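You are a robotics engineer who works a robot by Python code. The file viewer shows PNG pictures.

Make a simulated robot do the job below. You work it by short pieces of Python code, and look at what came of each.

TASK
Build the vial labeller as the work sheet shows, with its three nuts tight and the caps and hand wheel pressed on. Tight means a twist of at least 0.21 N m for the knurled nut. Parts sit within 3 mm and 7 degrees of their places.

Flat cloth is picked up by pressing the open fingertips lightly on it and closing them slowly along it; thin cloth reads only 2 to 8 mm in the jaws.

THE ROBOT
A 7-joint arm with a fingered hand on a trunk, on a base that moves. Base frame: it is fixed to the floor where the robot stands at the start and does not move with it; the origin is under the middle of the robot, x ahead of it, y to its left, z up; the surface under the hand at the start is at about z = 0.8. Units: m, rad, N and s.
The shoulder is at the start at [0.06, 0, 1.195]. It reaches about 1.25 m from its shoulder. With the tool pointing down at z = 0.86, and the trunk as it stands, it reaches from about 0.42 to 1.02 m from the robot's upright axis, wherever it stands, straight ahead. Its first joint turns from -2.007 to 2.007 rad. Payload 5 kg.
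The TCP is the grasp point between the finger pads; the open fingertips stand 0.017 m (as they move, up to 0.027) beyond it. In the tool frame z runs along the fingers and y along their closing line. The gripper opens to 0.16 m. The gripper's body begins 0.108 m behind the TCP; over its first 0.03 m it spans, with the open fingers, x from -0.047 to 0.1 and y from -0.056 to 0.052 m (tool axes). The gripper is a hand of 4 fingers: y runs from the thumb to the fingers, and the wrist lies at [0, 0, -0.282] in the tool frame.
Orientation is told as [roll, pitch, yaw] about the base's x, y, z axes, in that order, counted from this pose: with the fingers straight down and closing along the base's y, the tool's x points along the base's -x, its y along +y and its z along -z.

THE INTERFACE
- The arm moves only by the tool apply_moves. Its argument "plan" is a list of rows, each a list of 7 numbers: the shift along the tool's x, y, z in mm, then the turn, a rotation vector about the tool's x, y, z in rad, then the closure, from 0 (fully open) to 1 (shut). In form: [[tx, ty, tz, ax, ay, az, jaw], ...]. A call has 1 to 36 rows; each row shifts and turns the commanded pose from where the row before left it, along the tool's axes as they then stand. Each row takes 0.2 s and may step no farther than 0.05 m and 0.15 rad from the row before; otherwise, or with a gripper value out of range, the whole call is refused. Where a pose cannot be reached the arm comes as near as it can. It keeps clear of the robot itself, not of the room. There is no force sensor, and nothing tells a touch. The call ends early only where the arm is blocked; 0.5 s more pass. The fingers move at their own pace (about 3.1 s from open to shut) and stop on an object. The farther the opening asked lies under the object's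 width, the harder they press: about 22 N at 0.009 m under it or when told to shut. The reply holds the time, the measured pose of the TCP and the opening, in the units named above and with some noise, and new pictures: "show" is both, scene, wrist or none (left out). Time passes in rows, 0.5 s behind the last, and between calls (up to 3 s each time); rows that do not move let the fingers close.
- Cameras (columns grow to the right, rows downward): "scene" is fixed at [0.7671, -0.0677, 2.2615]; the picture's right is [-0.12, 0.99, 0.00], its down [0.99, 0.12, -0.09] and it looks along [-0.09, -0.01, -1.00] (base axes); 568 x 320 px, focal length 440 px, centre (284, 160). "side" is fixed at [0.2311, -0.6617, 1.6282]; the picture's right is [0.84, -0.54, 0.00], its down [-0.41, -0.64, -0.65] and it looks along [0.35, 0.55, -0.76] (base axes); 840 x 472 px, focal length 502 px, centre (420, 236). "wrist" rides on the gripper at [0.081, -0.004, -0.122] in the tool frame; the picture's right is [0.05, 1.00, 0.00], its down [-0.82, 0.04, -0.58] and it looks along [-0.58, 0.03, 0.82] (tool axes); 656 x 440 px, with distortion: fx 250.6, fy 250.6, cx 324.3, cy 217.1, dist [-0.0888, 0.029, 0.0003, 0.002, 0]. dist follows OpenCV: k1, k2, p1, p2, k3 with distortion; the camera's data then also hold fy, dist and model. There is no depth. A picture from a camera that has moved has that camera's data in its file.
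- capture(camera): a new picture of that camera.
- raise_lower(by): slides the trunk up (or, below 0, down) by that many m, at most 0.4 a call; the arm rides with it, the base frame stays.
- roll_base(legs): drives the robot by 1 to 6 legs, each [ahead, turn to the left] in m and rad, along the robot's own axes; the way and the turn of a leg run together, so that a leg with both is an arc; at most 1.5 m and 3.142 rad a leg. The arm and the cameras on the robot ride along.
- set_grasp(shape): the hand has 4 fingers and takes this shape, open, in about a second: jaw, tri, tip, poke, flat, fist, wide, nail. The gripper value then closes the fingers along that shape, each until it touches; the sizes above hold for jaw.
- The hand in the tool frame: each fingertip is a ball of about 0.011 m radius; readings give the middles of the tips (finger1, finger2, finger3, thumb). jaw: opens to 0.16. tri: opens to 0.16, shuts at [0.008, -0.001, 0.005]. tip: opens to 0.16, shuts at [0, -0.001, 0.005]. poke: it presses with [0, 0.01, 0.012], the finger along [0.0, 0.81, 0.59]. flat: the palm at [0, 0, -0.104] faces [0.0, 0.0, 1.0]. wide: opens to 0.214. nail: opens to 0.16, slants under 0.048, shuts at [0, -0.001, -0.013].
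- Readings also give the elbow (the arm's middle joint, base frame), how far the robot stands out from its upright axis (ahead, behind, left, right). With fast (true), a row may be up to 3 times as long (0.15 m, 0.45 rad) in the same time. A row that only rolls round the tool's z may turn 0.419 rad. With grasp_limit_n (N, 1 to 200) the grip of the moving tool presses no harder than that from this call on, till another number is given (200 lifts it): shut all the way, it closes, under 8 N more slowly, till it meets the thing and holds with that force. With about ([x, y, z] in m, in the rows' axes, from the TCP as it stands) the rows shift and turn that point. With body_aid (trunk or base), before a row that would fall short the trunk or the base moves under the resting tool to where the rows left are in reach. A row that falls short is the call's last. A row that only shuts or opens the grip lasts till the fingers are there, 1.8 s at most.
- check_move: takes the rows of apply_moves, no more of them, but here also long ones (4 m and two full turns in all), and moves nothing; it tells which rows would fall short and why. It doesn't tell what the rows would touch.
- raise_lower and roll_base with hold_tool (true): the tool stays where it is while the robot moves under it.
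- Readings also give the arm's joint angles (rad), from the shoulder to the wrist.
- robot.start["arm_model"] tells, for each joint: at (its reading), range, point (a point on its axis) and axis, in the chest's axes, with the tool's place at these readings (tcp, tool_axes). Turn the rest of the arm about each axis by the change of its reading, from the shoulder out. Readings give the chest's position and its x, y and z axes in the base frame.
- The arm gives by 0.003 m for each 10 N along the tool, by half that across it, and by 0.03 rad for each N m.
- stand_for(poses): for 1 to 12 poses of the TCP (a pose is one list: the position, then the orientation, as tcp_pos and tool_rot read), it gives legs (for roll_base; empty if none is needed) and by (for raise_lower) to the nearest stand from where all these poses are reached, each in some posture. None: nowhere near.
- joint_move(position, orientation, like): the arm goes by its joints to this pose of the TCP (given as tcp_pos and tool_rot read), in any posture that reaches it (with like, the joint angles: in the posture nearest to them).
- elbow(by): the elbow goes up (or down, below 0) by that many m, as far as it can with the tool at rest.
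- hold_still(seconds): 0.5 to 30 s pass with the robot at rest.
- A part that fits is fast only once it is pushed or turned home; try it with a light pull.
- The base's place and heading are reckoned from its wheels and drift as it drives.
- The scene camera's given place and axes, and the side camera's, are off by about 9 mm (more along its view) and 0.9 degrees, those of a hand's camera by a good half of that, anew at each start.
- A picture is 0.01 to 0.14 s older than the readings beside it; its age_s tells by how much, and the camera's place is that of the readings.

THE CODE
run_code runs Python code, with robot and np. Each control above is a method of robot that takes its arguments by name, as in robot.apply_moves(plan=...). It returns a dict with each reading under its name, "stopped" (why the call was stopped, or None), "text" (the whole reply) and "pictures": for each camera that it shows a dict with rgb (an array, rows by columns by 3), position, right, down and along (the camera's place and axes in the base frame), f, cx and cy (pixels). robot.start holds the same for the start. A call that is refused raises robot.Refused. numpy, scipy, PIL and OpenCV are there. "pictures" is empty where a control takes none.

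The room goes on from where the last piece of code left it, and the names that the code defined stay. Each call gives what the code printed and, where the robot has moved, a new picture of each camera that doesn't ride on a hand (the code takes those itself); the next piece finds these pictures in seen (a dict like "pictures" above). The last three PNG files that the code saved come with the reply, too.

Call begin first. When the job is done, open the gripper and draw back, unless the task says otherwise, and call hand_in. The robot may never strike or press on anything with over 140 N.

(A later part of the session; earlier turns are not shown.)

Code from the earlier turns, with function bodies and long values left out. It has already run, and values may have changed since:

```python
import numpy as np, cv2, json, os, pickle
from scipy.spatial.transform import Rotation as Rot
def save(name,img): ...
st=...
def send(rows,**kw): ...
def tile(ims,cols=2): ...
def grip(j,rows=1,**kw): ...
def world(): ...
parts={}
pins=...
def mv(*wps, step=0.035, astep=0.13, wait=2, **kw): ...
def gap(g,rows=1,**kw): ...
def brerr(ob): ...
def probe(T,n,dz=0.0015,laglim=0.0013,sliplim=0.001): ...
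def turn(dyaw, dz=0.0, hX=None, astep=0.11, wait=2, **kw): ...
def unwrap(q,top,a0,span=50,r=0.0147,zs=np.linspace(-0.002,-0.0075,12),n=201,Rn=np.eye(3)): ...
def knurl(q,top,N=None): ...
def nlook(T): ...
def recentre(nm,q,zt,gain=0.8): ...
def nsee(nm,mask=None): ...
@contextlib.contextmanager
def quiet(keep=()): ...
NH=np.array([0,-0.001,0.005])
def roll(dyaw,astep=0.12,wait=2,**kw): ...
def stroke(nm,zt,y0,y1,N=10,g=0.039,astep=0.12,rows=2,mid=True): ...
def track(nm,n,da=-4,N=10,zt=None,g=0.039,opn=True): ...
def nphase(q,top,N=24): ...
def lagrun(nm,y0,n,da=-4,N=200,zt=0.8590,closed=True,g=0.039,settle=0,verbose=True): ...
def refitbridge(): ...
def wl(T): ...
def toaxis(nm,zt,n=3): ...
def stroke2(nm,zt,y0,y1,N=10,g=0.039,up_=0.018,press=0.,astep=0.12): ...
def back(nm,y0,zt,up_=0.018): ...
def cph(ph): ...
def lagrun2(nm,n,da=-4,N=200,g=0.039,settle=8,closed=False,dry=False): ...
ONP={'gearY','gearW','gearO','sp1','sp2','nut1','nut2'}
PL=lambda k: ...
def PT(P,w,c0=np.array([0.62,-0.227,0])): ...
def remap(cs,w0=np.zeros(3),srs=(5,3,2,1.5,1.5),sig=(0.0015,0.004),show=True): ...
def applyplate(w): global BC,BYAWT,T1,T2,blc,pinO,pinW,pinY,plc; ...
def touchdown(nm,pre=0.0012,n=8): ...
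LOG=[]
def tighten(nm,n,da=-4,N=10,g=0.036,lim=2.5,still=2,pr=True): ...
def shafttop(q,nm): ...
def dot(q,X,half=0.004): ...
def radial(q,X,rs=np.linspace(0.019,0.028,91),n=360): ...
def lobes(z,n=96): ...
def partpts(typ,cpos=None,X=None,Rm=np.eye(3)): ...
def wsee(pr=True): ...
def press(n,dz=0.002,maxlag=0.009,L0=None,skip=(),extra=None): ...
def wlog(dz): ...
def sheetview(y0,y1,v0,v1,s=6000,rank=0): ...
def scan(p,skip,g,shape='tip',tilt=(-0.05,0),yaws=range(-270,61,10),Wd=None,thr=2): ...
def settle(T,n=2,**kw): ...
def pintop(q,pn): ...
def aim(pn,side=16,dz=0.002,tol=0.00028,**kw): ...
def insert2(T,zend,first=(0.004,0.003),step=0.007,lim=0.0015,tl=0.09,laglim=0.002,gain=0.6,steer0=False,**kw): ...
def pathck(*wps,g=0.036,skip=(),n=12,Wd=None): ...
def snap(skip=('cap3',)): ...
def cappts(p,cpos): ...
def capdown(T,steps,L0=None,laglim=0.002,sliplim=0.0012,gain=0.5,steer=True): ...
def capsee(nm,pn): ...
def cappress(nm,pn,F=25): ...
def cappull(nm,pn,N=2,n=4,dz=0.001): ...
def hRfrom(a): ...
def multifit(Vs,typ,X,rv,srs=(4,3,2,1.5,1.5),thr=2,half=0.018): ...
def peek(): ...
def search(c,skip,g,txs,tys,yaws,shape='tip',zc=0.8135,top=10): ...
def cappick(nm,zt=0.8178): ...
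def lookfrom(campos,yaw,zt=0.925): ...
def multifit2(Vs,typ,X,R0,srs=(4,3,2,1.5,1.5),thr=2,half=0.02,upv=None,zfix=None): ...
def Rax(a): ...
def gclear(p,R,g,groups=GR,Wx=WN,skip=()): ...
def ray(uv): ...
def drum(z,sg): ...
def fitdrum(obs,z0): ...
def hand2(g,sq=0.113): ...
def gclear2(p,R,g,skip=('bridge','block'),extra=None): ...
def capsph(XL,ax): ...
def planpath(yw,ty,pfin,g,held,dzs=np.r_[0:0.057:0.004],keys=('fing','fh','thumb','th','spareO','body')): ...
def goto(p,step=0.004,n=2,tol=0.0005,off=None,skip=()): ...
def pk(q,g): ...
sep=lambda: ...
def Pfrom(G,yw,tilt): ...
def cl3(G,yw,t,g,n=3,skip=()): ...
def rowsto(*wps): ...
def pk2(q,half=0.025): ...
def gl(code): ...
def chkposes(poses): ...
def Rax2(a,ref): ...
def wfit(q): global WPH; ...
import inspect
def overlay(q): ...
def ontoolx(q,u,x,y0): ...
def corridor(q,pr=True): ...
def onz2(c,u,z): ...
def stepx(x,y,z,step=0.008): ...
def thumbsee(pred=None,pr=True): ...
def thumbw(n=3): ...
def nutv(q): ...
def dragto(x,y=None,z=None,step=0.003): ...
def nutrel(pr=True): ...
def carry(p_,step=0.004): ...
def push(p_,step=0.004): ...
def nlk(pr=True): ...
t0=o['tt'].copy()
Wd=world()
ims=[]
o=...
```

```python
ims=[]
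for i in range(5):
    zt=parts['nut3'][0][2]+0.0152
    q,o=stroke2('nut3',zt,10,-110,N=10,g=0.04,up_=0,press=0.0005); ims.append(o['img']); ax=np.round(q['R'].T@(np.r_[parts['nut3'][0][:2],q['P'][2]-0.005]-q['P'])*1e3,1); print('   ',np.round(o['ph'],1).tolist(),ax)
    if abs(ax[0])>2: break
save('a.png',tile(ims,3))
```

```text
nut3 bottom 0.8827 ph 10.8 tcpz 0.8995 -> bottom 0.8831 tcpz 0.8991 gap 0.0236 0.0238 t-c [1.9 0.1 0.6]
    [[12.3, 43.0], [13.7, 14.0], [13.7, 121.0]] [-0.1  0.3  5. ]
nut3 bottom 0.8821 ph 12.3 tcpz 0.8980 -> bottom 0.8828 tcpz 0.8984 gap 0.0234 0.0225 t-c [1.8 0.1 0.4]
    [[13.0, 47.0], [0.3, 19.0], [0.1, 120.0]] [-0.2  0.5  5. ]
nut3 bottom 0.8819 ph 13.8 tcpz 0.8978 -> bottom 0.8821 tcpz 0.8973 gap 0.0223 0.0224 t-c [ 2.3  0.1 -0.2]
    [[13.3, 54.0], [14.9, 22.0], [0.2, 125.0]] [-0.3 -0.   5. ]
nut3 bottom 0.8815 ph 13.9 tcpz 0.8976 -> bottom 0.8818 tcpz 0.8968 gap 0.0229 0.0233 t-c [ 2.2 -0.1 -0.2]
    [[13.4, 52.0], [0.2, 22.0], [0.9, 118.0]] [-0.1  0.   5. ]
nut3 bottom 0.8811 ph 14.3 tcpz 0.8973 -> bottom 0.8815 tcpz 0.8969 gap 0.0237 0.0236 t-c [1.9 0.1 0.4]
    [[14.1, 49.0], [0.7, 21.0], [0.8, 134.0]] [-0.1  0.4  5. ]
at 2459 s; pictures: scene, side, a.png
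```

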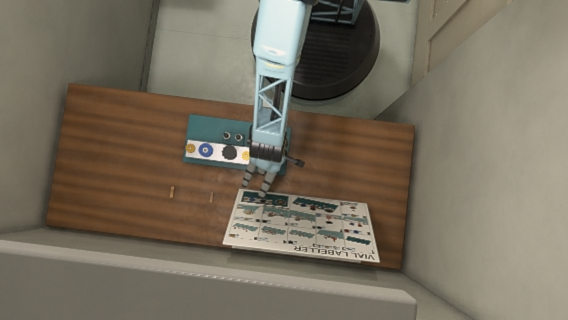

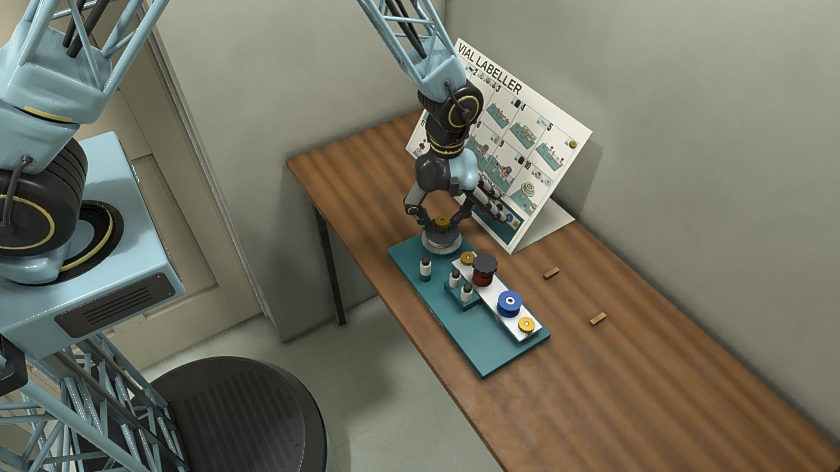

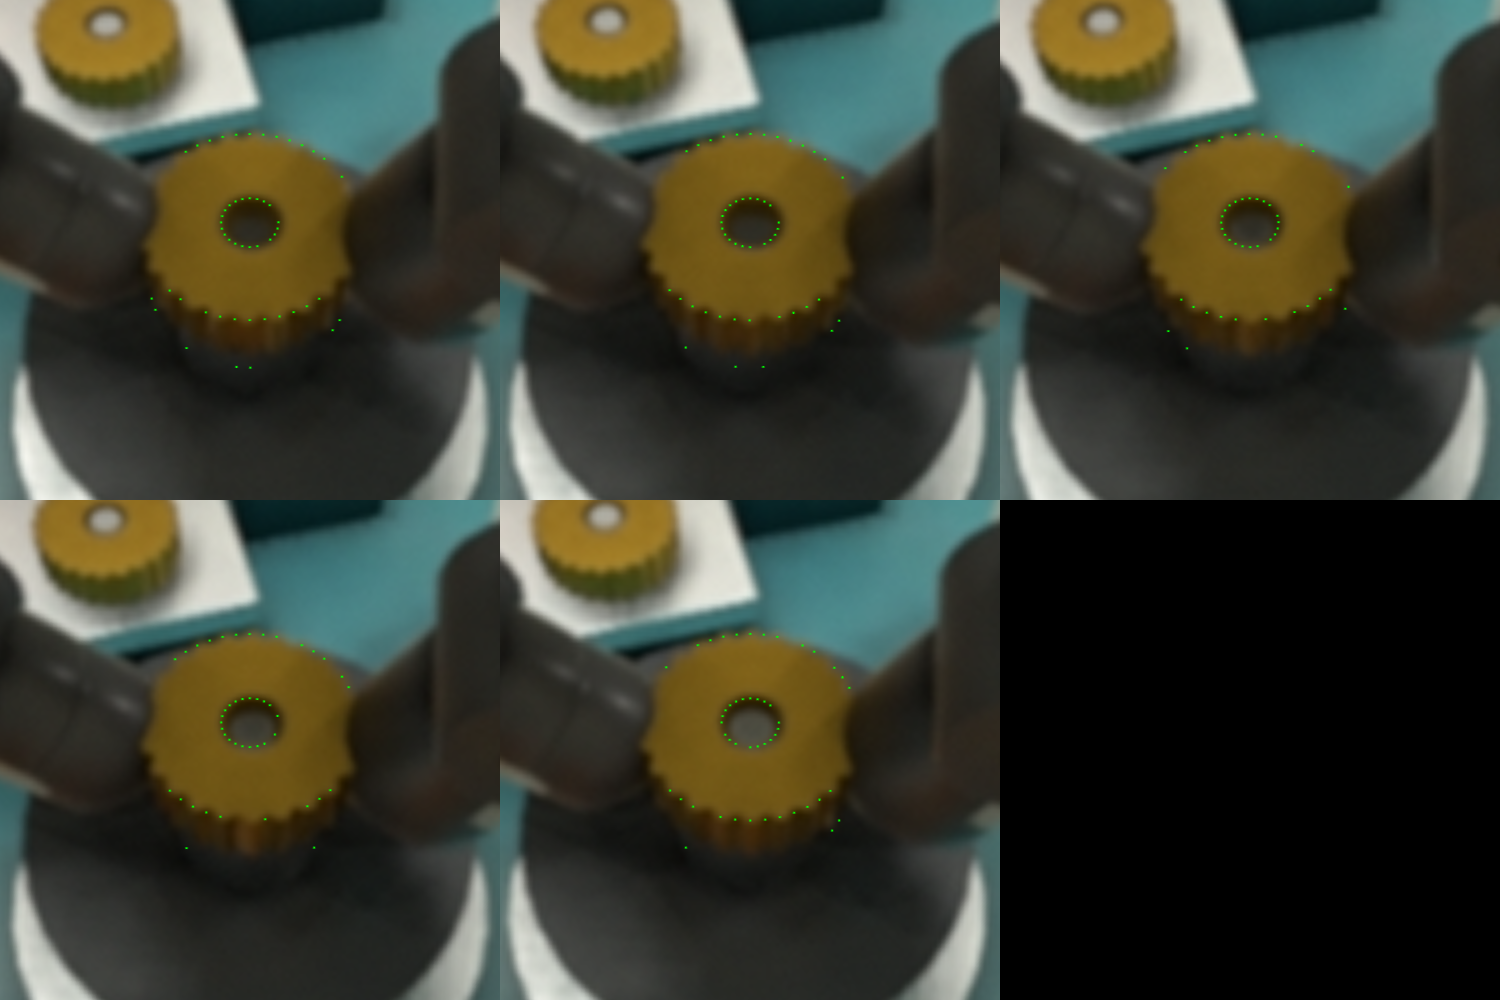

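```python
def tracked(nm,y0=10,y1=-110,da=-20,N=10,g=0.04):
    with quiet():
        roll(y0-np.degrees(st.yaw),0.14); q,o=toaxis(nm,parts[nm][0][2]+0.0152)
        grip(1.0,3,grasp_limit_n=N); grip(1.0,3); q,o=nsee(nm)
    ph=cph(o['ph']); L=[]; hit=False
    while np.degrees(st.yaw)>y1+0.1:
        with quiet(): roll(da,wait=2); q,o=nsee(nm)
        p2=cph(o['ph']); slip=((p2-ph-da+7.5)%15)-7.5; ph=p2
        ax=q['R'].T@(np.r_[parts[nm][0][:2],q['P'][2]-0.005]-q['P'])*1e3; rz=Rot.from_matrix(q['R']@st.R.T).as_rotvec()[2]*1e3
        L.append((round(np.degrees(st.yaw)),round(float(slip),1),round(float(ax[0]),1),round(float(rz),1)))
        if abs(slip)>2.6 or abs(ax[0])>2 or st.r['stopped']: hit=True; break
    gap(g,1); print('bottom %.4f'%o['X'][2],L); return hit,q,o
ims=[]
for i in range(6):
    hit,q,o=tracked('nut3'); ims.append(o['img'])
    if hit: break
save('a.png',tile(ims,3))
```

```text
bottom 0.8811 [(-10, 0.3, -0.5, -4.6), (-30, 0.3, -0.4, -5.9), (-50, 1.4, -0.3, -8.0), (-70, -0.7, -0.3, -5.4), (-90, -0.0, -0.3, -8.8), (-110, 0.2, -0.6, -7.6)]
bottom 0.8811 [(-10, 0.7, 0.3, -8.1), (-30, 0.9, 0.2, -10.5), (-50, 0.1, -0.0, -9.9), (-70, -0.5, -0.1, -9.2), (-90, 0.2, 0.1, -11.6), (-110, -0.3, -0.3, -8.8)]
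bottom 0.8808 [(-10, -0.1, 0.3, -10.7), (-30, 0.8, 0.2, -9.6), (-50, 0.4, -0.1, -11.3), (-70, -0.3, -0.2, -12.4), (-90, -0.1, 0.0, -9.5), (-110, 0.3, -0.4, -9.9)]
bottom 0.8795 [(-10, 1.1, -0.3, -10.1), (-30, 1.1, -0.3, -9.7), (-50, 2.9, -0.6, -5.0)]
at 2518 s; pictures: scene, side, a.png
```

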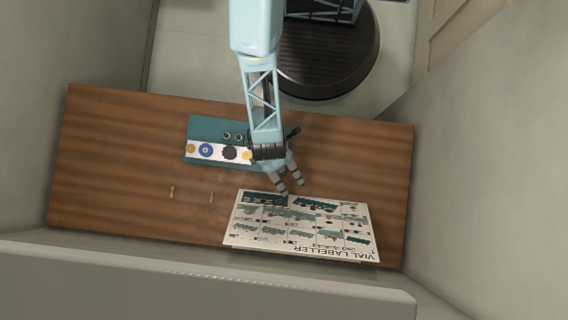

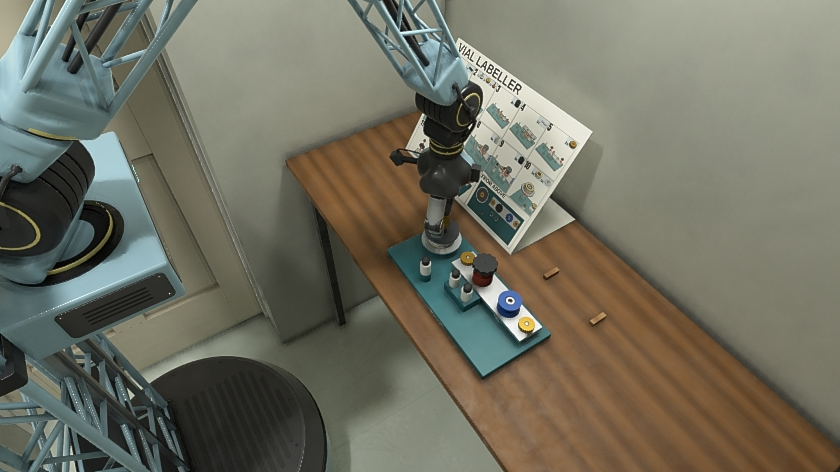

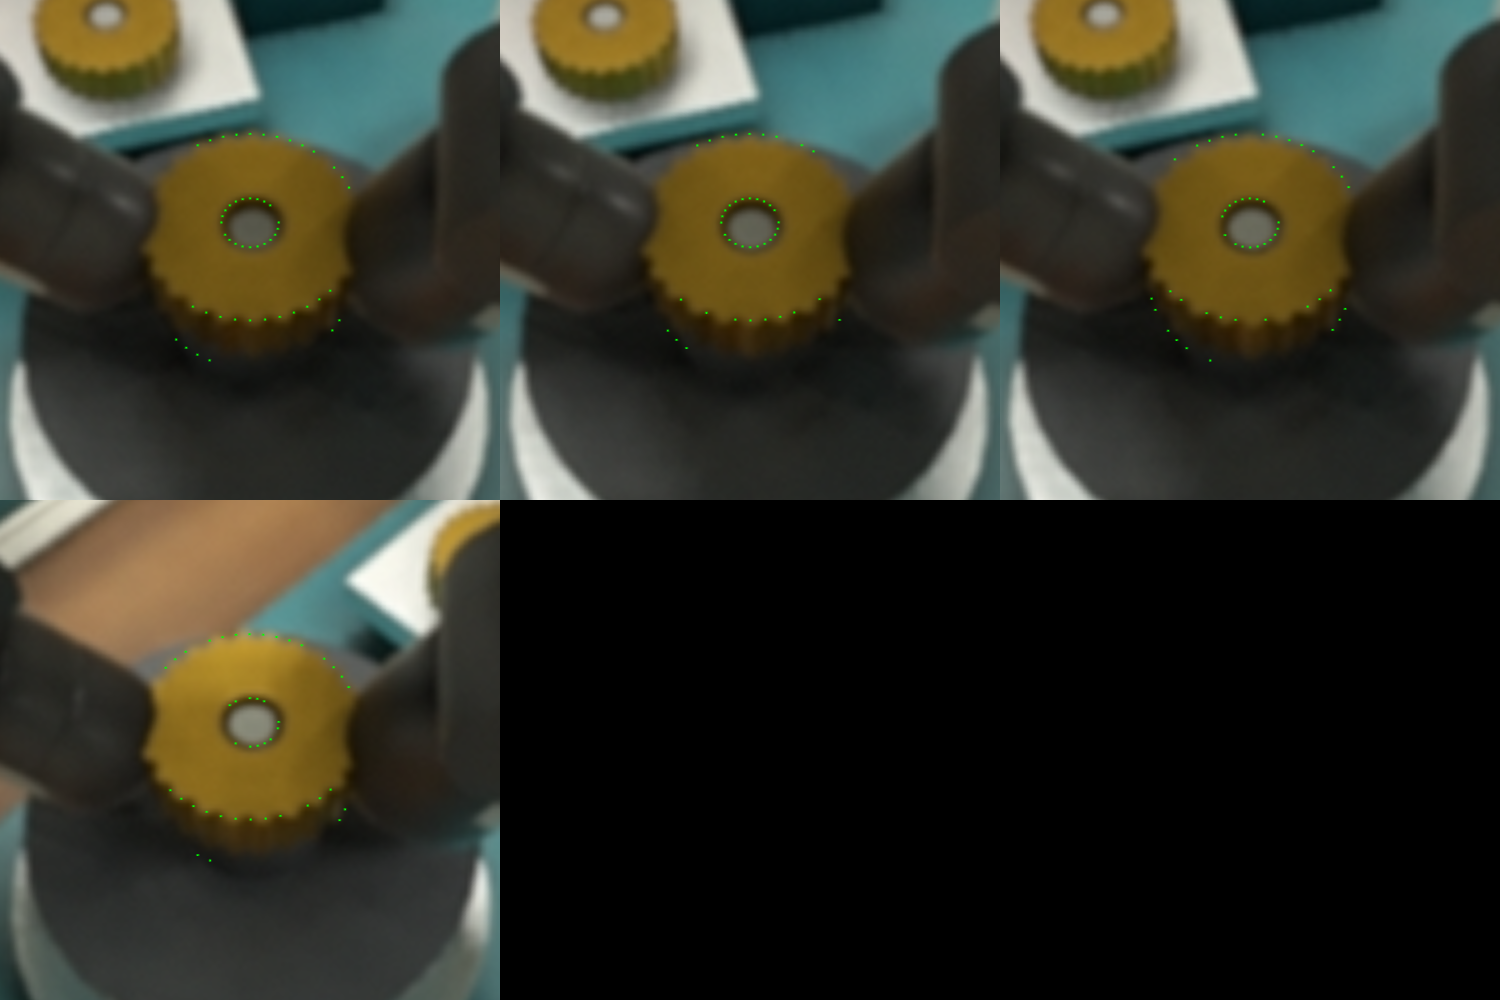

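```python
zt=0.8795+0.0150
def home(y0=-50):
    with quiet():
        roll(y0+6-np.degrees(st.yaw),0.14); roll(-6,0.14); q,o=toaxis('nut3',zt,4)
home(); Ld,_,_=tighten('nut3',8,da=-4,N=0,g=0.04)
home(); L1,ph,q=tighten('nut3',8,da=-4,N=14,g=0.04,lim=2.0)
```

```text
yaw -50.0 -82.0 ph0 5.3 z 0.8952 rz [-9.1] | [-7.5, -6.0, -4.8, -5.0, -5.7, -6.7, -6.3, -12.6, -11.5]
   nut [0.0] | [0.5, 0.5, 0.5, 0.9, 1.0, 0.6, 0.2, 0.1, 0.6]
   ax x [0.2] | [0.2, -1.0, -0.4, -0.2, -0.4, -0.5, -0.6, -0.4, -0.6]
   gap [39.4] | [39.4, 39.4, 39.4, 39.4, 39.4, 39.4, 39.4, 39.4, 39.4] spare 124.9
yaw -50.0 -82.0 ph0 5.8 z 0.8940 rz [-7.4, -5.9, -5.8, -5.7] | [-3.1, -5.8, -6.0, -5.2, -1.8, -6.6, -9.4, -4.5, -5.4]
   nut [0.0, 0.4, -0.1, -0.1] | [-0.8, -3.4, -7.0, -8.8, -11.6, -12.8, -12.5, -11.8, -10.7]
   ax x [-0.4, -0.0, -0.0, -0.1] | [-0.4, -0.3, -0.6, -0.3, -0.8, -1.7, -0.9, -1.1, -0.9]
   gap [39.4, 23.3, 23.3, 23.3] | [23.2, 23.2, 23.2, 23.2, 23.2, 23.3, 23.1, 23.1, 39.4] spare 97.0
at 2539 s; pictures: scene, side
```

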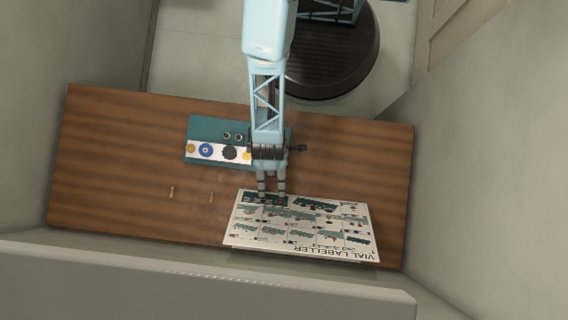

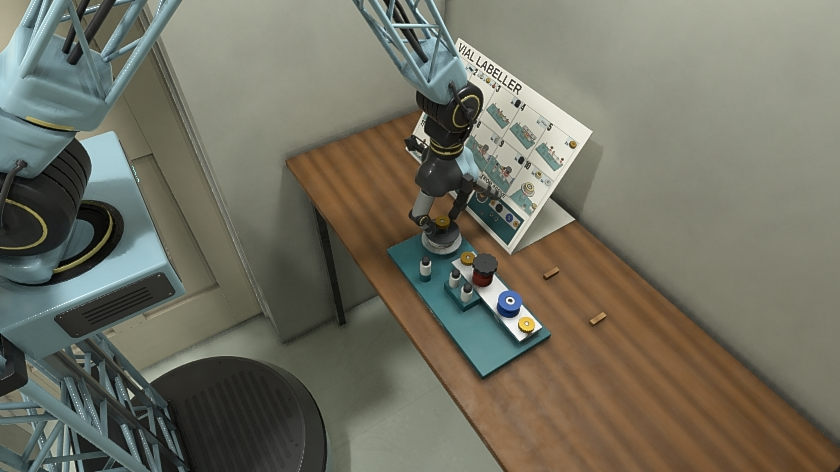

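```python
for L in LOG[:-2]:
    L=np.array(L)
    if len(L)>3:
        ph=np.unwrap(L[:,2],period=15)-L[0,2]
        print('yaw %.0f..%.0f'%(L[0,0],L[-1,0]),'gapmin %.1f'%L[:,6].min(),'rz',np.round(L[:,1],0).astype(int).tolist(),'nut',np.round(ph,0).astype(int).tolist())
home(); L2,ph,q=tighten('nut3',6,da=-4,N=20,g=0.04,lim=2.0)
```

```text
yaw -119..-143 gapmin 23.8 rz [-3, -4, -3, -3, 1, 0, 0, 0, -2, -5, -6] nut [0, 0, 1, 0, 1, 0, 0, 0, 0, 0, 0]
yaw -119..-143 gapmin 35.3 rz [-1, 0, -1, 0, -7, -4, -4, -3] nut [0, 0, 0, 0, 0, 0, 0, 0]
yaw -119..-143 gapmin 22.7 rz [0, -6, -6, -6, 3, -4, -1, 2, 7, 5, 2] nut [0, 1, 1, 1, 1, 0, 0, 0, 0, 1, 0]
yaw -119..-143 gapmin 22.3 rz [4, -2, -2, -2, 3, 3, 6, 4, 3, 5, 0] nut [0, 1, 2, 1, 1, 1, 0, 1, 0, 1, 0]
yaw -117..-141 gapmin 24.3 rz [-6, -8, -7, -7, 1, 2, 7, 4, 9, 1, -6] nut [0, 1, 1, 0, 0, 0, 1, 0, 0, 0, 0]
yaw -117..-137 gapmin 17.1 rz [2, -3, -2, -2, 2, 4, 4, 9, 4, 1] nut [0, 2, 3, 3, 3, 3, 3, 2, 3, 3]
yaw -117..-137 gapmin 19.0 rz [2, -3, -3, -3, 0, 7, 8, 10, -1, -3] nut [0, 1, 1, 1, 2, 1, 1, 1, 1, 1]
yaw -75..-103 gapmin 36.2 rz [-7, -6, -4, -4, -2, -1, -1, -6, -4] nut [0, 0, 0, 0, 0, 0, 0, 0, 0]
yaw -75..-91 gapmin 23.3 rz [0, -4, -4, -5, 0, 3, 0, -2, -4] nut [0, -1, 0, -1, -1, -2, -2, 0, 0]
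yaw -45..-77 gapmin 24.9 rz [-6, -4, -4, -4, 4, 9, 7, 7, 1, 2, 1, 0, -5] nut [0, -1, -1, -1, -1, -2, -1, -1, -1, -1, 0, -1, 0]
yaw -75..-91 gapmin 20.8 rz [-7, -6, -5, -6, 0, 7, 8, -2, -7] nut [0, -1, -1, -1, -1, -2, -2, 0, 0]
yaw -105..-121 gapmin 23.0 rz [-5, -3, -3, -3, 7, 8, 10, 6, -2] nut [0, 0, 0, 0, -1, -2, -2, -1, 0]
yaw -50.0 -74.0 ph0 9.1 z 0.8949 rz [-7.8, -8.5, -9.0, -8.3] | [-5.2, -1.1, -4.7, -0.2, -3.0, -4.0, -8.8]
   nut [0.0, 1.0, 0.9, 1.2] | [0.1, -2.5, -5.0, -9.5, -13.2, -15.9, -14.6]
   ax x [0.3, 0.5, 0.5, 0.5] | [0.5, 0.2, -0.2, -0.1, 0.1, -0.3, -0.8]
   gap [39.4, 23.0, 23.0, 23.0] | [23.0, 23.0, 23.0, 23.0, 23.0, 23.0, 40.3] spare 94.3
at 2550 s; pictures: scene, side
```

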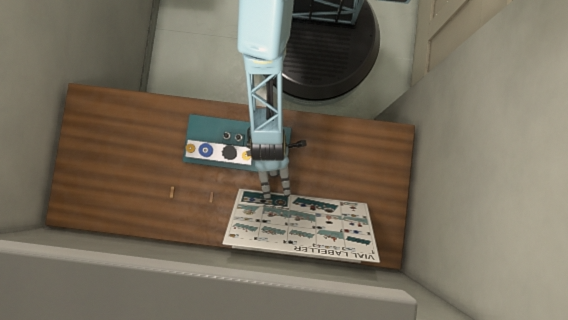

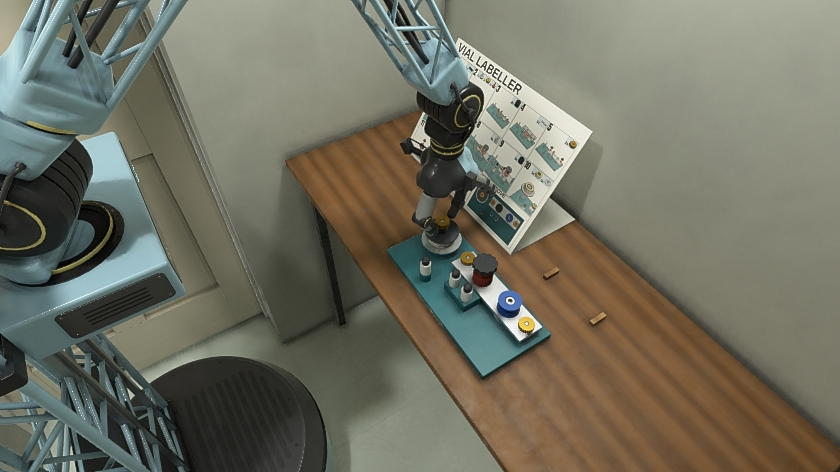

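```python
for N_ in (20,22):
    home(); L2,ph,q=tighten('nut3',6,da=-4,N=N_,g=0.04,lim=2.0)
    if st.r['stopped']: print(st.r['stopped']); break
```

```text
yaw -50.0 -74.0 ph0 8.7 z 0.8941 rz [-11.3, -9.0, -9.3, -8.8] | [-4.1, -3.4, -3.4, -6.1, -3.0, -3.0, -8.2]
   nut [0.0, 1.3, 0.6, 1.2] | [1.3, 0.3, 0.2, 0.6, -1.0, -1.3, 0.1]
   ax x [-0.1, 0.2, 0.2, 0.2] | [0.0, 0.4, -0.6, -0.7, -0.7, -0.4, -0.3]
   gap [40.3, 24.4, 24.4, 24.4] | [24.1, 23.9, 23.7, 23.0, 23.0, 23.0, 42.0] spare 93.8
yaw -50.0 -74.0 ph0 8.4 z 0.8940 rz [-7.1, -2.9, -3.0, -3.3] | [-1.7, -2.0, -1.8, -5.3, -6.1, -3.2, -7.8]
   nut [0.0, 0.6, 0.7, 0.8] | [0.8, -0.2, -0.6, 0.2, -0.0, -1.6, -1.2]
   ax x [-0.6, -0.7, -0.7, -0.7] | [-0.7, -0.7, -1.5, -0.8, -0.5, -0.7, -0.3]
   gap [42.0, 24.3, 24.3, 24.3] | [24.3, 24.3, 23.5, 23.7, 23.7, 23.7, 40.9] spare 94.9
at 2573 s; pictures: scene, side
```

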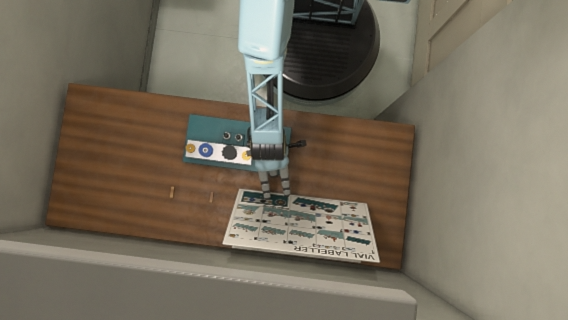

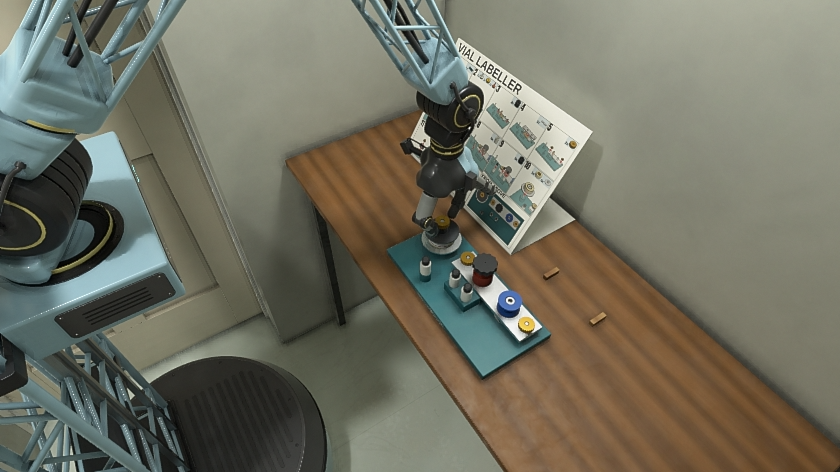

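```python
for L in LOG:
    L=np.array(L)
    if len(L)>3: print('yaw %.0f..%.0f'%(L[0,0],L[-1,0]),'z',np.round(L[[0,3,-2],7],4),'gap',np.round(L[[3,-2],6],1),'spare',L[3,8],'rz',np.round(L[:,1],0).astype(int).tolist(),'ax y',np.round(L[[3,-2],4],1),'lagz',np.round(L[[0,3,-2],5],1))
print(parts['nut1'],parts['nut2'],parts['nut3'])
```

```text
yaw -119..-143 z [0.8596 0.8593 0.8601] gap [23.8 24.5] spare 94.5 rz [-3, -4, -3, -3, 1, 0, 0, 0, -2, -5, -6] ax y [-1.  -0.6] lagz [ 0.3  0.5 -0.2]
yaw -119..-143 z [0.8604 0.8598 0.8603] gap [35.3 35.3] spare 125.7 rz [-1, 0, -1, 0, -7, -4, -4, -3] ax y [-1.2 -0.6] lagz [-0.6  0.  -0.5]
yaw -119..-143 z [0.8598 0.8594 0.8601] gap [23.9 22.7] spare 100.2 rz [0, -6, -6, -6, 3, -4, -1, 2, 7, 5, 2] ax y [-0.7 -0.5] lagz [-0.   0.4 -0.3]
yaw -119..-143 z [0.8601 0.8596 0.8617] gap [23.1 22.3] spare 101.5 rz [4, -2, -2, -2, 3, 3, 6, 4, 3, 5, 0] ax y [-0.9 -0.7] lagz [-0.3  0.2 -1.8]
yaw -117..-141 z [0.8594 0.8586 0.8592] gap [24.5 24.3] spare 93.6 rz [-6, -8, -7, -7, 1, 2, 7, 4, 9, 1, -6] ax y [-1.1 -0.9] lagz [-0.8 -0.1 -0.6]
yaw -117..-137 z [0.8584 0.8583 0.8587] gap [17.6 17.2] spare 95.9 rz [2, -3, -2, -2, 2, 4, 4, 9, 4, 1] ax y [-0.8 -0.7] lagz [ 0.1  0.2 -0.2]
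yaw -117..-137 z [0.8584 0.8582 0.8594] gap [19.6 19. ] spare 94.5 rz [2, -3, -3, -3, 0, 7, 8, 10, -1, -3] ax y [-0.9 -0.8] lagz [ 0.2  0.3 -0.9]
yaw -75..-103 z [0.8594 0.8598 0.8597] gap [36.2 36.2] spare 123.2 rz [-7, -6, -4, -4, -2, -1, -1, -6, -4] ax y [-0.4 -0.5] lagz [0.5 0.1 0.2]
yaw -75..-91 z [0.8598 0.8595 0.8597] gap [23.6 23.3] spare 103.8 rz [0, -4, -4, -5, 0, 3, 0, -2, -4] ax y [-0.3 -0. ] lagz [0.  0.4 0.2]
yaw -45..-77 z [0.8591 0.8584 0.8589] gap [25.3 25.3] spare 94.7 rz [-6, -4, -4, -4, 4, 9, 7, 7, 1, 2, 1, 0, -5] ax y [-1.3 -0.8] lagz [0.2 0.9 0.4]
yaw -75..-91 z [0.8591 0.8584 0.8597] gap [21.4 20.8] spare 97.2 rz [-7, -6, -5, -6, 0, 7, 8, -2, -7] ax y [-1.3 -1. ] lagz [ 0.3  1.  -0.3]
yaw -105..-121 z [0.8588 0.8587 0.859 ] gap [23.2 23. ] spare 95.1 rz [-5, -3, -3, -3, 7, 8, 10, 6, -2] ax y [-1.2 -1.1] lagz [0.6 0.6 0.3]
yaw -50..-82 z [0.8952 0.8949 0.8946] gap [39.4 39.4] spare 124.9 rz [-9, -7, -6, -5, -5, -6, -7, -6, -13, -11] ax y [-0.8 -0.2] lagz [-0.5 -0.1  0.1]
yaw -50..-82 z [0.8943 0.894  0.8952] gap [23.3 23.1] spare 97.0 rz [-7, -6, -6, -6, -3, -6, -6, -5, -2, -7, -9, -4, -5] ax y [-0.3 -0.2] lagz [ 0.4  0.7 -0.5]
yaw -50..-74 z [0.8951 0.8949 0.895 ] gap [23. 23.] spare 94.3 rz [-8, -8, -9, -8, -5, -1, -5, 0, -3, -4, -9] ax y [-0.2 -0.2] lagz [-0.4 -0.1 -0.3]
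yaw -50..-74 z [0.8945 0.8941 0.8952] gap [24.4 23. ] spare 93.8 rz [-11, -9, -9, -9, -4, -3, -3, -6, -3, -3, -8] ax y [-0.2 -0.2] lagz [ 0.2  0.6 -0.5]
yaw -50..-74 z [0.8945 0.894  0.8954] gap [24.3 23.7] spare 94.9 rz [-7, -3, -3, -3, -2, -2, -2, -5, -6, -3, -8] ax y [-0.1 -0.5] lagz [ 0.3  0.7 -0.6]
(array([ 0.6538, -0.3755,  0.8392]), 'nut') (array([ 0.6566, -0.1954,  0.8392]), 'nut') (array([ 0.6476, -0.115 ,  0.8808]), 'nut')
at 2573 s; pictures: none, as the robot has not moved
```

```python
zt=0.8795+0.0193
for N_ in (20,20):
    home(); L2,ph,q=tighten('nut3',6,da=-4,N=N_,g=0.04,lim=2.2)
    if st.r['stopped']: print(st.r['stopped']); break
```

```text
yaw -50.0 -74.0 ph0 8.0 z 0.8982 rz [-6.8, -5.4, -5.4, -5.2] | [-1.1, -7.6, -10.1, -4.2, -6.1, -3.2, -8.2]
   nut [0.0, 0.8, 0.8, 0.8] | [0.2, 0.8, -0.0, -0.0, -0.7, -0.8, -0.7]
   ax x [0.1, -0.2, -0.2, -0.3] | [-0.1, -0.2, -1.8, -0.7, -0.8, -0.8, -0.9]
   gap [40.8, 25.5, 25.5, 25.5] | [25.2, 25.2, 25.0, 25.0, 25.0, 25.0, 41.7] spare 107.1
yaw -50.0 -74.0 ph0 7.7 z 0.8984 rz [-4.5, -3.9, -3.9, -4.0] | [-5.7, -0.6, -4.8, -8.2, -3.8, -6.0, -9.5]
   nut [0.0, 1.1, 0.8, 0.5] | [0.4, 0.1, 0.0, 0.6, -0.6, -0.3, -0.9]
   ax x [-0.5, -0.8, -0.8, -0.8] | [-1.0, -0.9, -1.4, -0.4, -0.5, -0.8, -0.7]
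   gap [41.7, 25.6, 25.6, 25.6] | [25.6, 25.6, 25.6, 25.4, 25.4, 25.6, 39.6] spare 95.0
at 2598 s; pictures: scene, side
```

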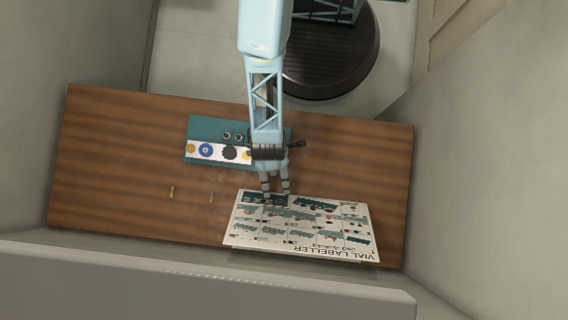

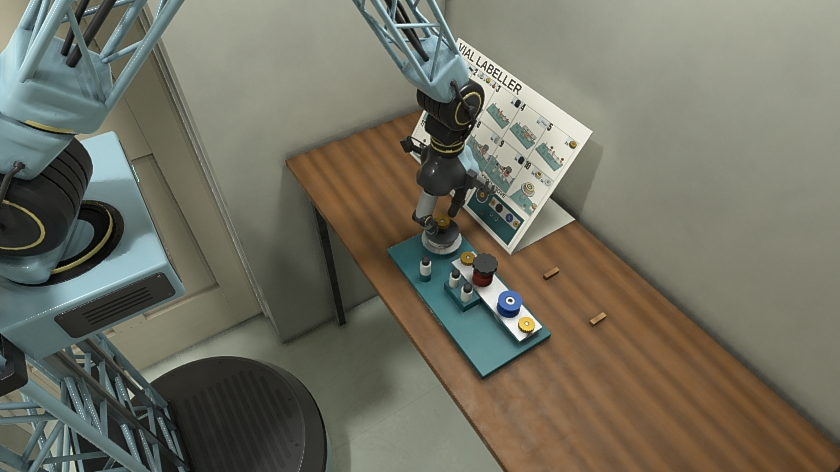

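```python
print(type(st.log),len(st.log)); print(str(st.log[-1])[:600])
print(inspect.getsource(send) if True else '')
```

```text
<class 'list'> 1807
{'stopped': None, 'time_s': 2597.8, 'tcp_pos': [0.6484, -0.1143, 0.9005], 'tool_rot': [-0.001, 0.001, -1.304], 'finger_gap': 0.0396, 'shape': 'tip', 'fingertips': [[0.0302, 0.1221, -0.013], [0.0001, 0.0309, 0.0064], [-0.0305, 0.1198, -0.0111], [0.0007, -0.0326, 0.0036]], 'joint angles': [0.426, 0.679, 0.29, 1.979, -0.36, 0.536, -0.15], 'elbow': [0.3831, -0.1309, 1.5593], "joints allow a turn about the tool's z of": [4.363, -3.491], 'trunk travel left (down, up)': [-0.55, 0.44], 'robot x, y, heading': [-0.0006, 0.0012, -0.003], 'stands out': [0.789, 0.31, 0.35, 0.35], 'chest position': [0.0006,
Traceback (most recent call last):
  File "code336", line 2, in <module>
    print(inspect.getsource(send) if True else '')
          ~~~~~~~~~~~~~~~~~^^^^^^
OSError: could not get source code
at 2598 s; pictures: none, as the robot has not moved
```

```python
def showlog(idx):
    for i in idx:
        r=st.log[i]; f=np.array(r['fingertips'])*1e3
        print(i,r['time_s'],'z %.4f'%r['tcp_pos'][2],'yaw %.2f'%np.degrees(r['tool_rot'][2]),'rp',r['tool_rot'][:2],'gap',r['finger_gap'],'f2',f[1].round(1),'th',f[3].round(1),'sp',f[0,1].round(0),r['stopped'] or '')
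idx=[i for i,r in enumerate(st.log) if abs(r['tcp_pos'][0]-0.6566)<0.006 and abs(r['tcp_pos'][1]+0.193)<0.009 and 0.855<r['tcp_pos'][2]<0.863]
showlog(idx[-44:])
print(); showlog(range(len(st.log)-62,len(st.log)-26))
```

```text
8.83 rp [0.0, 0.006] gap 0.0225 f2 [ 0.4 20.5  6. ] th [ -0.2 -25.2   4.1] sp 102.0 
800 1251.4 z 0.8624 yaw -142.78 rp [0.0, 0.007] gap 0.0223 f2 [ 0.4 20.5  6. ] th [ -0.6 -24.1   4.1] sp 102.0 
801 1252.9 z 0.8623 yaw -143.01 rp [0.002, 0.005] gap 0.0376 f2 [ 0.6 29.2  5.8] th [ -0.1 -31.9   4.1] sp 124.0 
802 1254.6 z 0.8614 yaw -117.23 rp [0.003, 0.004] gap 0.0374 f2 [ 0.6 29.2  5.8] th [ -0.5 -30.8   3.5] sp 122.0 
803 1255.3 z 0.8594 yaw -117.23 rp [0.003, 0.004] gap 0.0374 f2 [ 0.6 29.2  5.8] th [ -0.5 -30.8   3.5] sp 122.0 
804 1257.2 z 0.8590 yaw -117.57 rp [0.003, 0.004] gap 0.0246 f2 [ 0.4 20.2  5.8] th [  0.1 -24.8   3.5] sp 101.0 
805 1258.0 z 0.8590 yaw -117.57 rp [0.003, 0.004] gap 0.0245 f2 [ 0.4 20.2  5.8] th [  0.1 -24.8   3.5] sp 94.0 
806 1258.7 z 0.8591 yaw -117.57 rp [0.003, 0.004] gap 0.0245 f2 [ 0.4 20.2  5.8] th [  0.1 -24.8   3.5] sp 94.0 
807 1259.4 z 0.8589 yaw -120.89 rp [0.003, 0.002] gap 0.0244 f2 [ 0.4 20.2  5.8] th [  0.1 -24.8   3.5] sp 94.0 
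808 1260.1 z 0.8589 yaw -124.90 rp [0.001, 0.006] gap 0.0244 f2 [ 0.4 20.2  5.8] th [  0.1 -24.8   3.5] sp 94.0 
809 1260.8 z 0.8590 yaw -128.69 rp [0.002, 0.005] gap 0.0244 f2 [ 0.4 20.2  5.8] th [  0.1 -24.8   3.5] sp 94.0 
810 1261.5 z 0.8591 yaw -132.81 rp [0.003, 0.004] gap 0.0244 f2 [ 0.4 20.2  5.8] th [  0.1 -24.8   3.5] sp 94.0 
811 1262.2 z 0.8594 yaw -136.48 rp [0.002, 0.007] gap 0.0243 f2 [-0.2 20.5  5.8] th [  0.1 -24.8   3.5] sp 94.0 
812 1262.9 z 0.8604 yaw -140.95 rp [0.002, 0.007] gap 0.0243 f2 [-0.2 20.5  5.8] th [  0.1 -24.8   3.5] sp 94.0 
813 1264.4 z 0.8589 yaw -141.29 rp [0.001, 0.006] gap 0.0365 f2 [ 0.1 29.1  6.9] th [  0.2 -31.1   4.7] sp 118.0 
814 1265.6 z 0.8584 yaw -117.00 rp [0.003, 0.006] gap 0.0368 f2 [ 0.1 29.1  6.9] th [  0.2 -31.1   4.7] sp 124.0 
815 1267.5 z 0.8574 yaw -117.17 rp [0.002, 0.005] gap 0.0176 f2 [-0.1 17.6  6.6] th [ -0.2 -20.7   4.2] sp 104.0 
816 1268.6 z 0.8574 yaw -117.17 rp [0.004, 0.005] gap 0.0176 f2 [-0.1 17.6  6.6] th [ -0.2 -20.7   4.2] sp 97.0 
817 1269.3 z 0.8574 yaw -117.17 rp [0.004, 0.005] gap 0.0176 f2 [-0.1 17.6  6.6] th [ -0.2 -20.7   4.2] sp 96.0 
818 1270.0 z 0.8573 yaw -120.95 rp [0.002, 0.006] gap 0.0174 f2 [-0.1 17.6  6.6] th [ -0.2 -20.7   4.2] sp 96.0 
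819 1270.7 z 0.8574 yaw -124.85 rp [0.004, 0.003] gap 0.0174 f2 [-0.1 17.6  6.6] th [ -0.2 -20.7   4.2] sp 96.0 
820 1271.4 z 0.8577 yaw -128.80 rp [0.004, 0.005] gap 0.0171 f2 [-0.1 17.6  6.6] th [ -0.2 -20.7   4.2] sp 96.0 
821 1272.1 z 0.8579 yaw -132.53 rp [0.002, 0.007] gap 0.0171 f2 [-0.1 17.6  6.6] th [ -0.2 -20.7   4.2] sp 96.0 
822 1272.8 z 0.8595 yaw -136.77 rp [0.003, 0.003] gap 0.0172 f2 [-0.1 17.6  6.6] th [ -0.2 -20.7   4.2] sp 96.0 
823 1274.5 z 0.8598 yaw -136.82 rp [0.003, 0.003] gap 0.0378 f2 [-0.5 27.5  5.8] th [ -0.4 -30.9   4.2] sp 123.0 
824 1275.7 z 0.8582 yaw -117.00 rp [0.001, 0.007] gap 0.0372 f2 [-0.5 27.5  5.8] th [ -0.4 -30.9   4.2] sp 125.0 
825 1277.4 z 0.8595 yaw -117.17 rp [0.002, 0.006] gap 0.0196 f2 [-0.3 17.7  4.7] th [ -0.4 -20.8   3.3] sp 114.0 
826 1278.3 z 0.8595 yaw -117.17 rp [0.004, 0.006] gap 0.0196 f2 [-0.3 17.7  4.7] th [ -0.4 -20.8   3.3] sp 95.0 
827 1279.0 z 0.8595 yaw -117.17 rp [0.004, 0.006] gap 0.0196 f2 [-0.3 17.7  4.7] th [ -0.4 -20.8   3.3] sp 94.0 
828 1279.7 z 0.8595 yaw -120.89 rp [0.0, 0.005] gap 0.0196 f2 [-0.3 17.7  4.7] th [ -0.4 -20.8   3.3] sp 94.0 
829 1280.4 z 0.8600 yaw -124.62 rp [0.0, 0.005] gap 0.0195 f2 [-0.3 17.7  4.7] th [ -0.4 -20.8   3.3] sp 94.0 
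830 1281.1 z 0.8594 yaw -128.63 rp [-0.003, 0.006] gap 0.0196 f2 [-0.3 17.7  4.7] th [ -0.4 -20.8   3.3] sp 94.0 
831 1281.8 z 0.8597 yaw -132.47 rp [0.004, 0.004] gap 0.0191 f2 [-0.2 17.7  4.7] th [ -0.4 -20.8   3.3] sp 94.0 
832 1282.5 z 0.8595 yaw -137.05 rp [-0.001, 0.002] gap 0.019 f2 [ 0.3 17.1  5.8] th [ -0.4 -20.8   3.3] sp 94.0 
833 1284.1 z 0.8582 yaw -137.17 rp [0.0, 0.004] gap 0.0363 f2 [ 0.3 28.6  6.3] th [ -0.2 -31.2   4.8] sp 124.0 

1745 2540.2 z 0.8944 yaw -44.46 rp [-0.001, -0.001] gap 0.0394 f2 [-0.3 29.4  6.1] th [  0.5 -33.    4.5] sp 122.0 
1746 2541.0 z 0.8958 yaw -50.76 rp [0.0, -0.001] gap 0.0394 f2 [-0.3 29.4  6.1] th [  0.5 -33.    4.5] sp 122.0 
1747 2542.9 z 0.8959 yaw -50.76 rp [0.0, -0.001] gap 0.023 f2 [-0.2 20.7  5.9] th [  0.2 -23.9   4. ] sp 102.0 
1748 2543.8 z 0.8959 yaw -50.76 rp [0.0, -0.001] gap 0.023 f2 [-0.2 20.7  5.9] th [  0.2 -23.9   4. ] sp 98.0 
1749 2544.5 z 0.8959 yaw -50.76 rp [0.0, -0.001] gap 0.023 f2 [-0.2 20.7  5.9] th [  0.2 -23.9   4. ] sp 94.0 
1750 2545.2 z 0.8957 yaw -54.43 rp [0.0, 0.0] gap 0.023 f2 [-0.2 20.7  5.9] th [  0.2 -23.9   4. ] sp 94.0 
1751 2545.9 z 0.8957 yaw -58.27 rp [0.002, -0.001] gap 0.023 f2 [-0.2 20.7  5.9] th [  0.2 -23.9   4. ] sp 94.0 
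1752 2546.6 z 0.8957 yaw -62.45 rp [0.002, 0.001] gap 0.023 f2 [-0.2 20.7  5.9] th [  0.2 -23.9   4. ] sp 94.0 
1753 2547.3 z 0.8959 yaw -66.06 rp [0.002, 0.001] gap 0.023 f2 [-0.2 20.7  5.9] th [  0.2 -23.9   4. ] sp 94.0 
1754 2548.0 z 0.8957 yaw -70.30 rp [0.004, 0.002] gap 0.023 f2 [-0.2 20.7  5.9] th [  0.2 -23.9   4. ] sp 94.0 
1755 2548.7 z 0.8957 yaw -74.48 rp [-0.003, 0.003] gap 0.023 f2 [-0.2 20.7  5.9] th [  0.2 -23.9   4. ] sp 94.0 
1756 2550.4 z 0.8965 yaw -74.71 rp [-0.001, 0.006] gap 0.0403 f2 [ 0.7 30.2  5.9] th [ -0.3 -33.5   4.4] sp 122.0 
1757 2551.8 z 0.8968 yaw -44.69 rp [-0.005, 0.003] gap 0.0403 f2 [ 0.7 30.2  5.9] th [ -0.3 -33.5   4.4] sp 123.0 
1758 2552.5 z 0.8964 yaw -50.94 rp [-0.005, 0.002] gap 0.0403 f2 [ 0.7 30.2  5.9] th [ -0.3 -33.5   4.4] sp 123.0 
1759 2554.4 z 0.8955 yaw -50.71 rp [-0.003, 0.002] gap 0.0244 f2 [ 0.  20.3  6.7] th [  0.2 -24.6   3.7] sp 107.0 
1760 2555.2 z 0.8955 yaw -50.71 rp [-0.003, 0.002] gap 0.0244 f2 [ 0.  20.3  6.7] th [  0.3 -24.8   3.8] sp 97.0 
1761 2555.9 z 0.8955 yaw -50.71 rp [-0.003, 0.002] gap 0.0244 f2 [ 0.  20.3  6.7] th [  0.3 -24.8   3.8] sp 94.0 
1762 2556.6 z 0.8957 yaw -54.43 rp [-0.002, 0.003] gap 0.0241 f2 [ 0.  20.3  6.7] th [  0.3 -24.8   3.8] sp 94.0 
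1763 2557.3 z 0.8957 yaw -58.27 rp [-0.001, 0.004] gap 0.0239 f2 [ 0.  20.3  6.7] th [  0.7 -23.5   3.7] sp 94.0 
1764 2558.0 z 0.8959 yaw -62.45 rp [-0.001, 0.003] gap 0.0237 f2 [ 0.  20.3  6.7] th [  0.7 -23.5   3.7] sp 94.0 
1765 2558.8 z 0.8959 yaw -66.41 rp [0.001, 0.001] gap 0.023 f2 [ 0.  20.3  6.7] th [  0.7 -23.5   3.7] sp 94.0 
1766 2559.5 z 0.8959 yaw -70.53 rp [0.002, 0.0] gap 0.023 f2 [ 0.  20.3  6.7] th [  0.7 -23.5   3.7] sp 94.0 
1767 2560.2 z 0.8954 yaw -74.37 rp [0.002, 0.001] gap 0.023 f2 [ 0.  20.3  6.7] th [  0.7 -23.5   3.7] sp 94.0 
1768 2561.9 z 0.8956 yaw -74.66 rp [0.003, 0.0] gap 0.042 f2 [-0.2 30.6  6. ] th [ -0.1 -32.6   3.9] sp 124.0 
1769 2563.2 z 0.8951 yaw -44.40 rp [-0.001, -0.001] gap 0.042 f2 [-0.2 30.6  6. ] th [ -0.1 -32.6   3.9] sp 125.0 
1770 2563.9 z 0.8938 yaw -50.53 rp [-0.002, 0.002] gap 0.042 f2 [-0.2 30.6  6. ] th [ -0.1 -32.6   3.9] sp 125.0 
1771 2566.0 z 0.8948 yaw -50.36 rp [-0.002, 0.002] gap 0.0243 f2 [-0.6 20.4  5.9] th [  0.3 -23.9   3.7] sp 103.0 
1772 2566.8 z 0.8948 yaw -50.36 rp [-0.001, 0.001] gap 0.0243 f2 [-0.6 20.4  5.9] th [  0.3 -23.9   3.7] sp 95.0 
1773 2567.5 z 0.8948 yaw -50.36 rp [-0.001, 0.0] gap 0.0243 f2 [-0.6 20.4  5.9] th [  0.3 -23.9   3.7] sp 95.0 
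1774 2568.2 z 0.8949 yaw -54.37 rp [0.0, 0.002] gap 0.0243 f2 [-0.6 20.4  5.9] th [  0.3 -23.9   3.7] sp 95.0 
1775 2568.9 z 0.8950 yaw -58.27 rp [-0.003, 0.004] gap 0.0243 f2 [-0.6 20.4  5.9] th [  0.3 -23.9   3.7] sp 95.0 
1776 2569.6 z 0.8955 yaw -62.40 rp [-0.005, 0.0] gap 0.0235 f2 [-0.6 20.4  5.9] th [  0.3 -23.9   3.7] sp 95.0 
1777 2570.3 z 0.8958 yaw -66.52 rp [-0.001, 0.0] gap 0.0237 f2 [-0.6 20.4  5.9] th [  0.3 -23.9   3.7] sp 95.0 
1778 2571.0 z 0.8960 yaw -70.53 rp [0.001, 0.0] gap 0.0237 f2 [-0.6 20.4  5.9] th [  0.3 -23.9   3.7] sp 95.0 
1779 2571.7 z 0.8960 yaw -74.31 rp [0.003, 0.002] gap 0.0237 f2 [-0.6 20.4  5.9] th [  0.3 -23.9   3.7] sp 95.0 
1780 2573.4 z 0.8961 yaw -74.48 rp [-0.001, -0.001] gap 0.0409 f2 [ 0.2 31.2  6.7] th [  0.3 -32.7   3.6] sp 123.0
at 2598 s; pictures: none, as the robot has not moved
```

```python
def twist(dzg,N=200,n=6,da=-4,press=0.,side=0.,y0=-50,g=0.04,lim=2.2,nm='nut3',zb=0.8797):
    global zt; zt=zb+dzg; home(y0); L=[]
    def rec():
        q,o=nsee(nm); ax=q['R'].T@(np.r_[parts[nm][0][:2],q['P'][2]-0.005]-q['P'])*1e3
        L.append((np.degrees(st.yaw),Rot.from_matrix(q['R']@st.R.T).as_rotvec()[2]*1e3,(st.r['tool_rot'][2]-st.yaw)*1e3,cph(o['ph']),ax[0],ax[1],(q['P']-st.p)[2]*1e3,sep()*1e3,q['P'][2])); return q,o
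    with quiet(('!!',)):
        rec(); p0=st.p.copy()
        if N:
            grip(1.0,3,grasp_limit_n=N); grip(1.0,3); grip(1.0,3)
            if press or side: mv((st.p+st.R@[0,side,press],None,None,0.0015),wait=3)
        rec()
        for i in range(n):
            roll(da,wait=2); q,o=rec()
            if N and (sep()<0.034 or abs(L[-1][4])>lim or st.r['stopped']): print('!! stop early',st.r['stopped']); break
        if press or side: mv((p0,None,None,0.002),wait=1)
        gap(g,1); rec()
    L=np.array(L); ph=np.unwrap(L[:,3],period=15)-L[0,3]; r_=lambda a:np.round(a,1).tolist()
    print('dz %.4f N %d press %.4f side %.4f: loaded cam %.1f read %.1f | free cam %.1f read %.1f | nut %.1f (ph %.1f -> %.1f)'%(dzg,N,press,side,L[2:-1,1].mean(),L[2:-1,2].mean(),L[[0,1,-1],1].mean(),L[[0,1,-1],2].mean(),ph[-1],L[0,3],L[-1,3]))
    if N: print('    cam',r_(L[:,1]),'read',r_(L[:,2]),'\n    nut',r_(ph),'ax',r_(L[:,4]),'\n    sep',r_(L[:,7]),'lagz',r_(L[:,6]),'z %.4f'%L[1,8])
    return L,o
DRY=[twist(0.017,0)[0] for i in range(3)]
L,o=twist(0.017,200); save('a.png',o['img'])
```

```text
dz 0.0170 N 0 press 0.0000 side 0.0000: loaded cam -7.6 read -10.3 | free cam -7.9 read -11.7 | nut -0.8 (ph 7.0 -> 6.2)
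dz 0.0170 N 0 press 0.0000 side 0.0000: loaded cam -6.8 read -11.7 | free cam -10.1 read -12.7 | nut 0.1 (ph 7.0 -> 7.2)
dz 0.0170 N 0 press 0.0000 side 0.0000: loaded cam -7.5 read -11.7 | free cam -9.9 read -13.4 | nut -0.2 (ph 6.9 -> 6.6)
dz 0.0170 N 200 press 0.0000 side 0.0000: loaded cam -5.1 read -8.8 | free cam -7.4 read -10.0 | nut -1.4 (ph 7.4 -> 6.0)
    cam [-7.6, -3.9, -2.7, -2.8, -4.6, -6.6, -8.3, -5.8, -10.8] read [-9.3, -7.3, -6.5, -5.7, -9.9, -10.1, -11.3, -9.5, -13.5] 
    nut [0.0, 0.3, 0.5, -0.6, -0.4, -0.3, -0.3, -1.2, -1.4] ax [0.3, 0.5, 0.5, 0.7, 1.6, 0.6, -0.4, -0.4, -0.2] 
    sep [63.5, 44.7, 45.6, 45.6, 45.0, 45.0, 43.9, 43.9, 63.4] lagz [-0.1, -0.5, -0.5, -0.3, -0.4, -0.0, 0.1, 0.1, -0.0] z 0.8956
at 2631 s; pictures: scene, side, a.png
```

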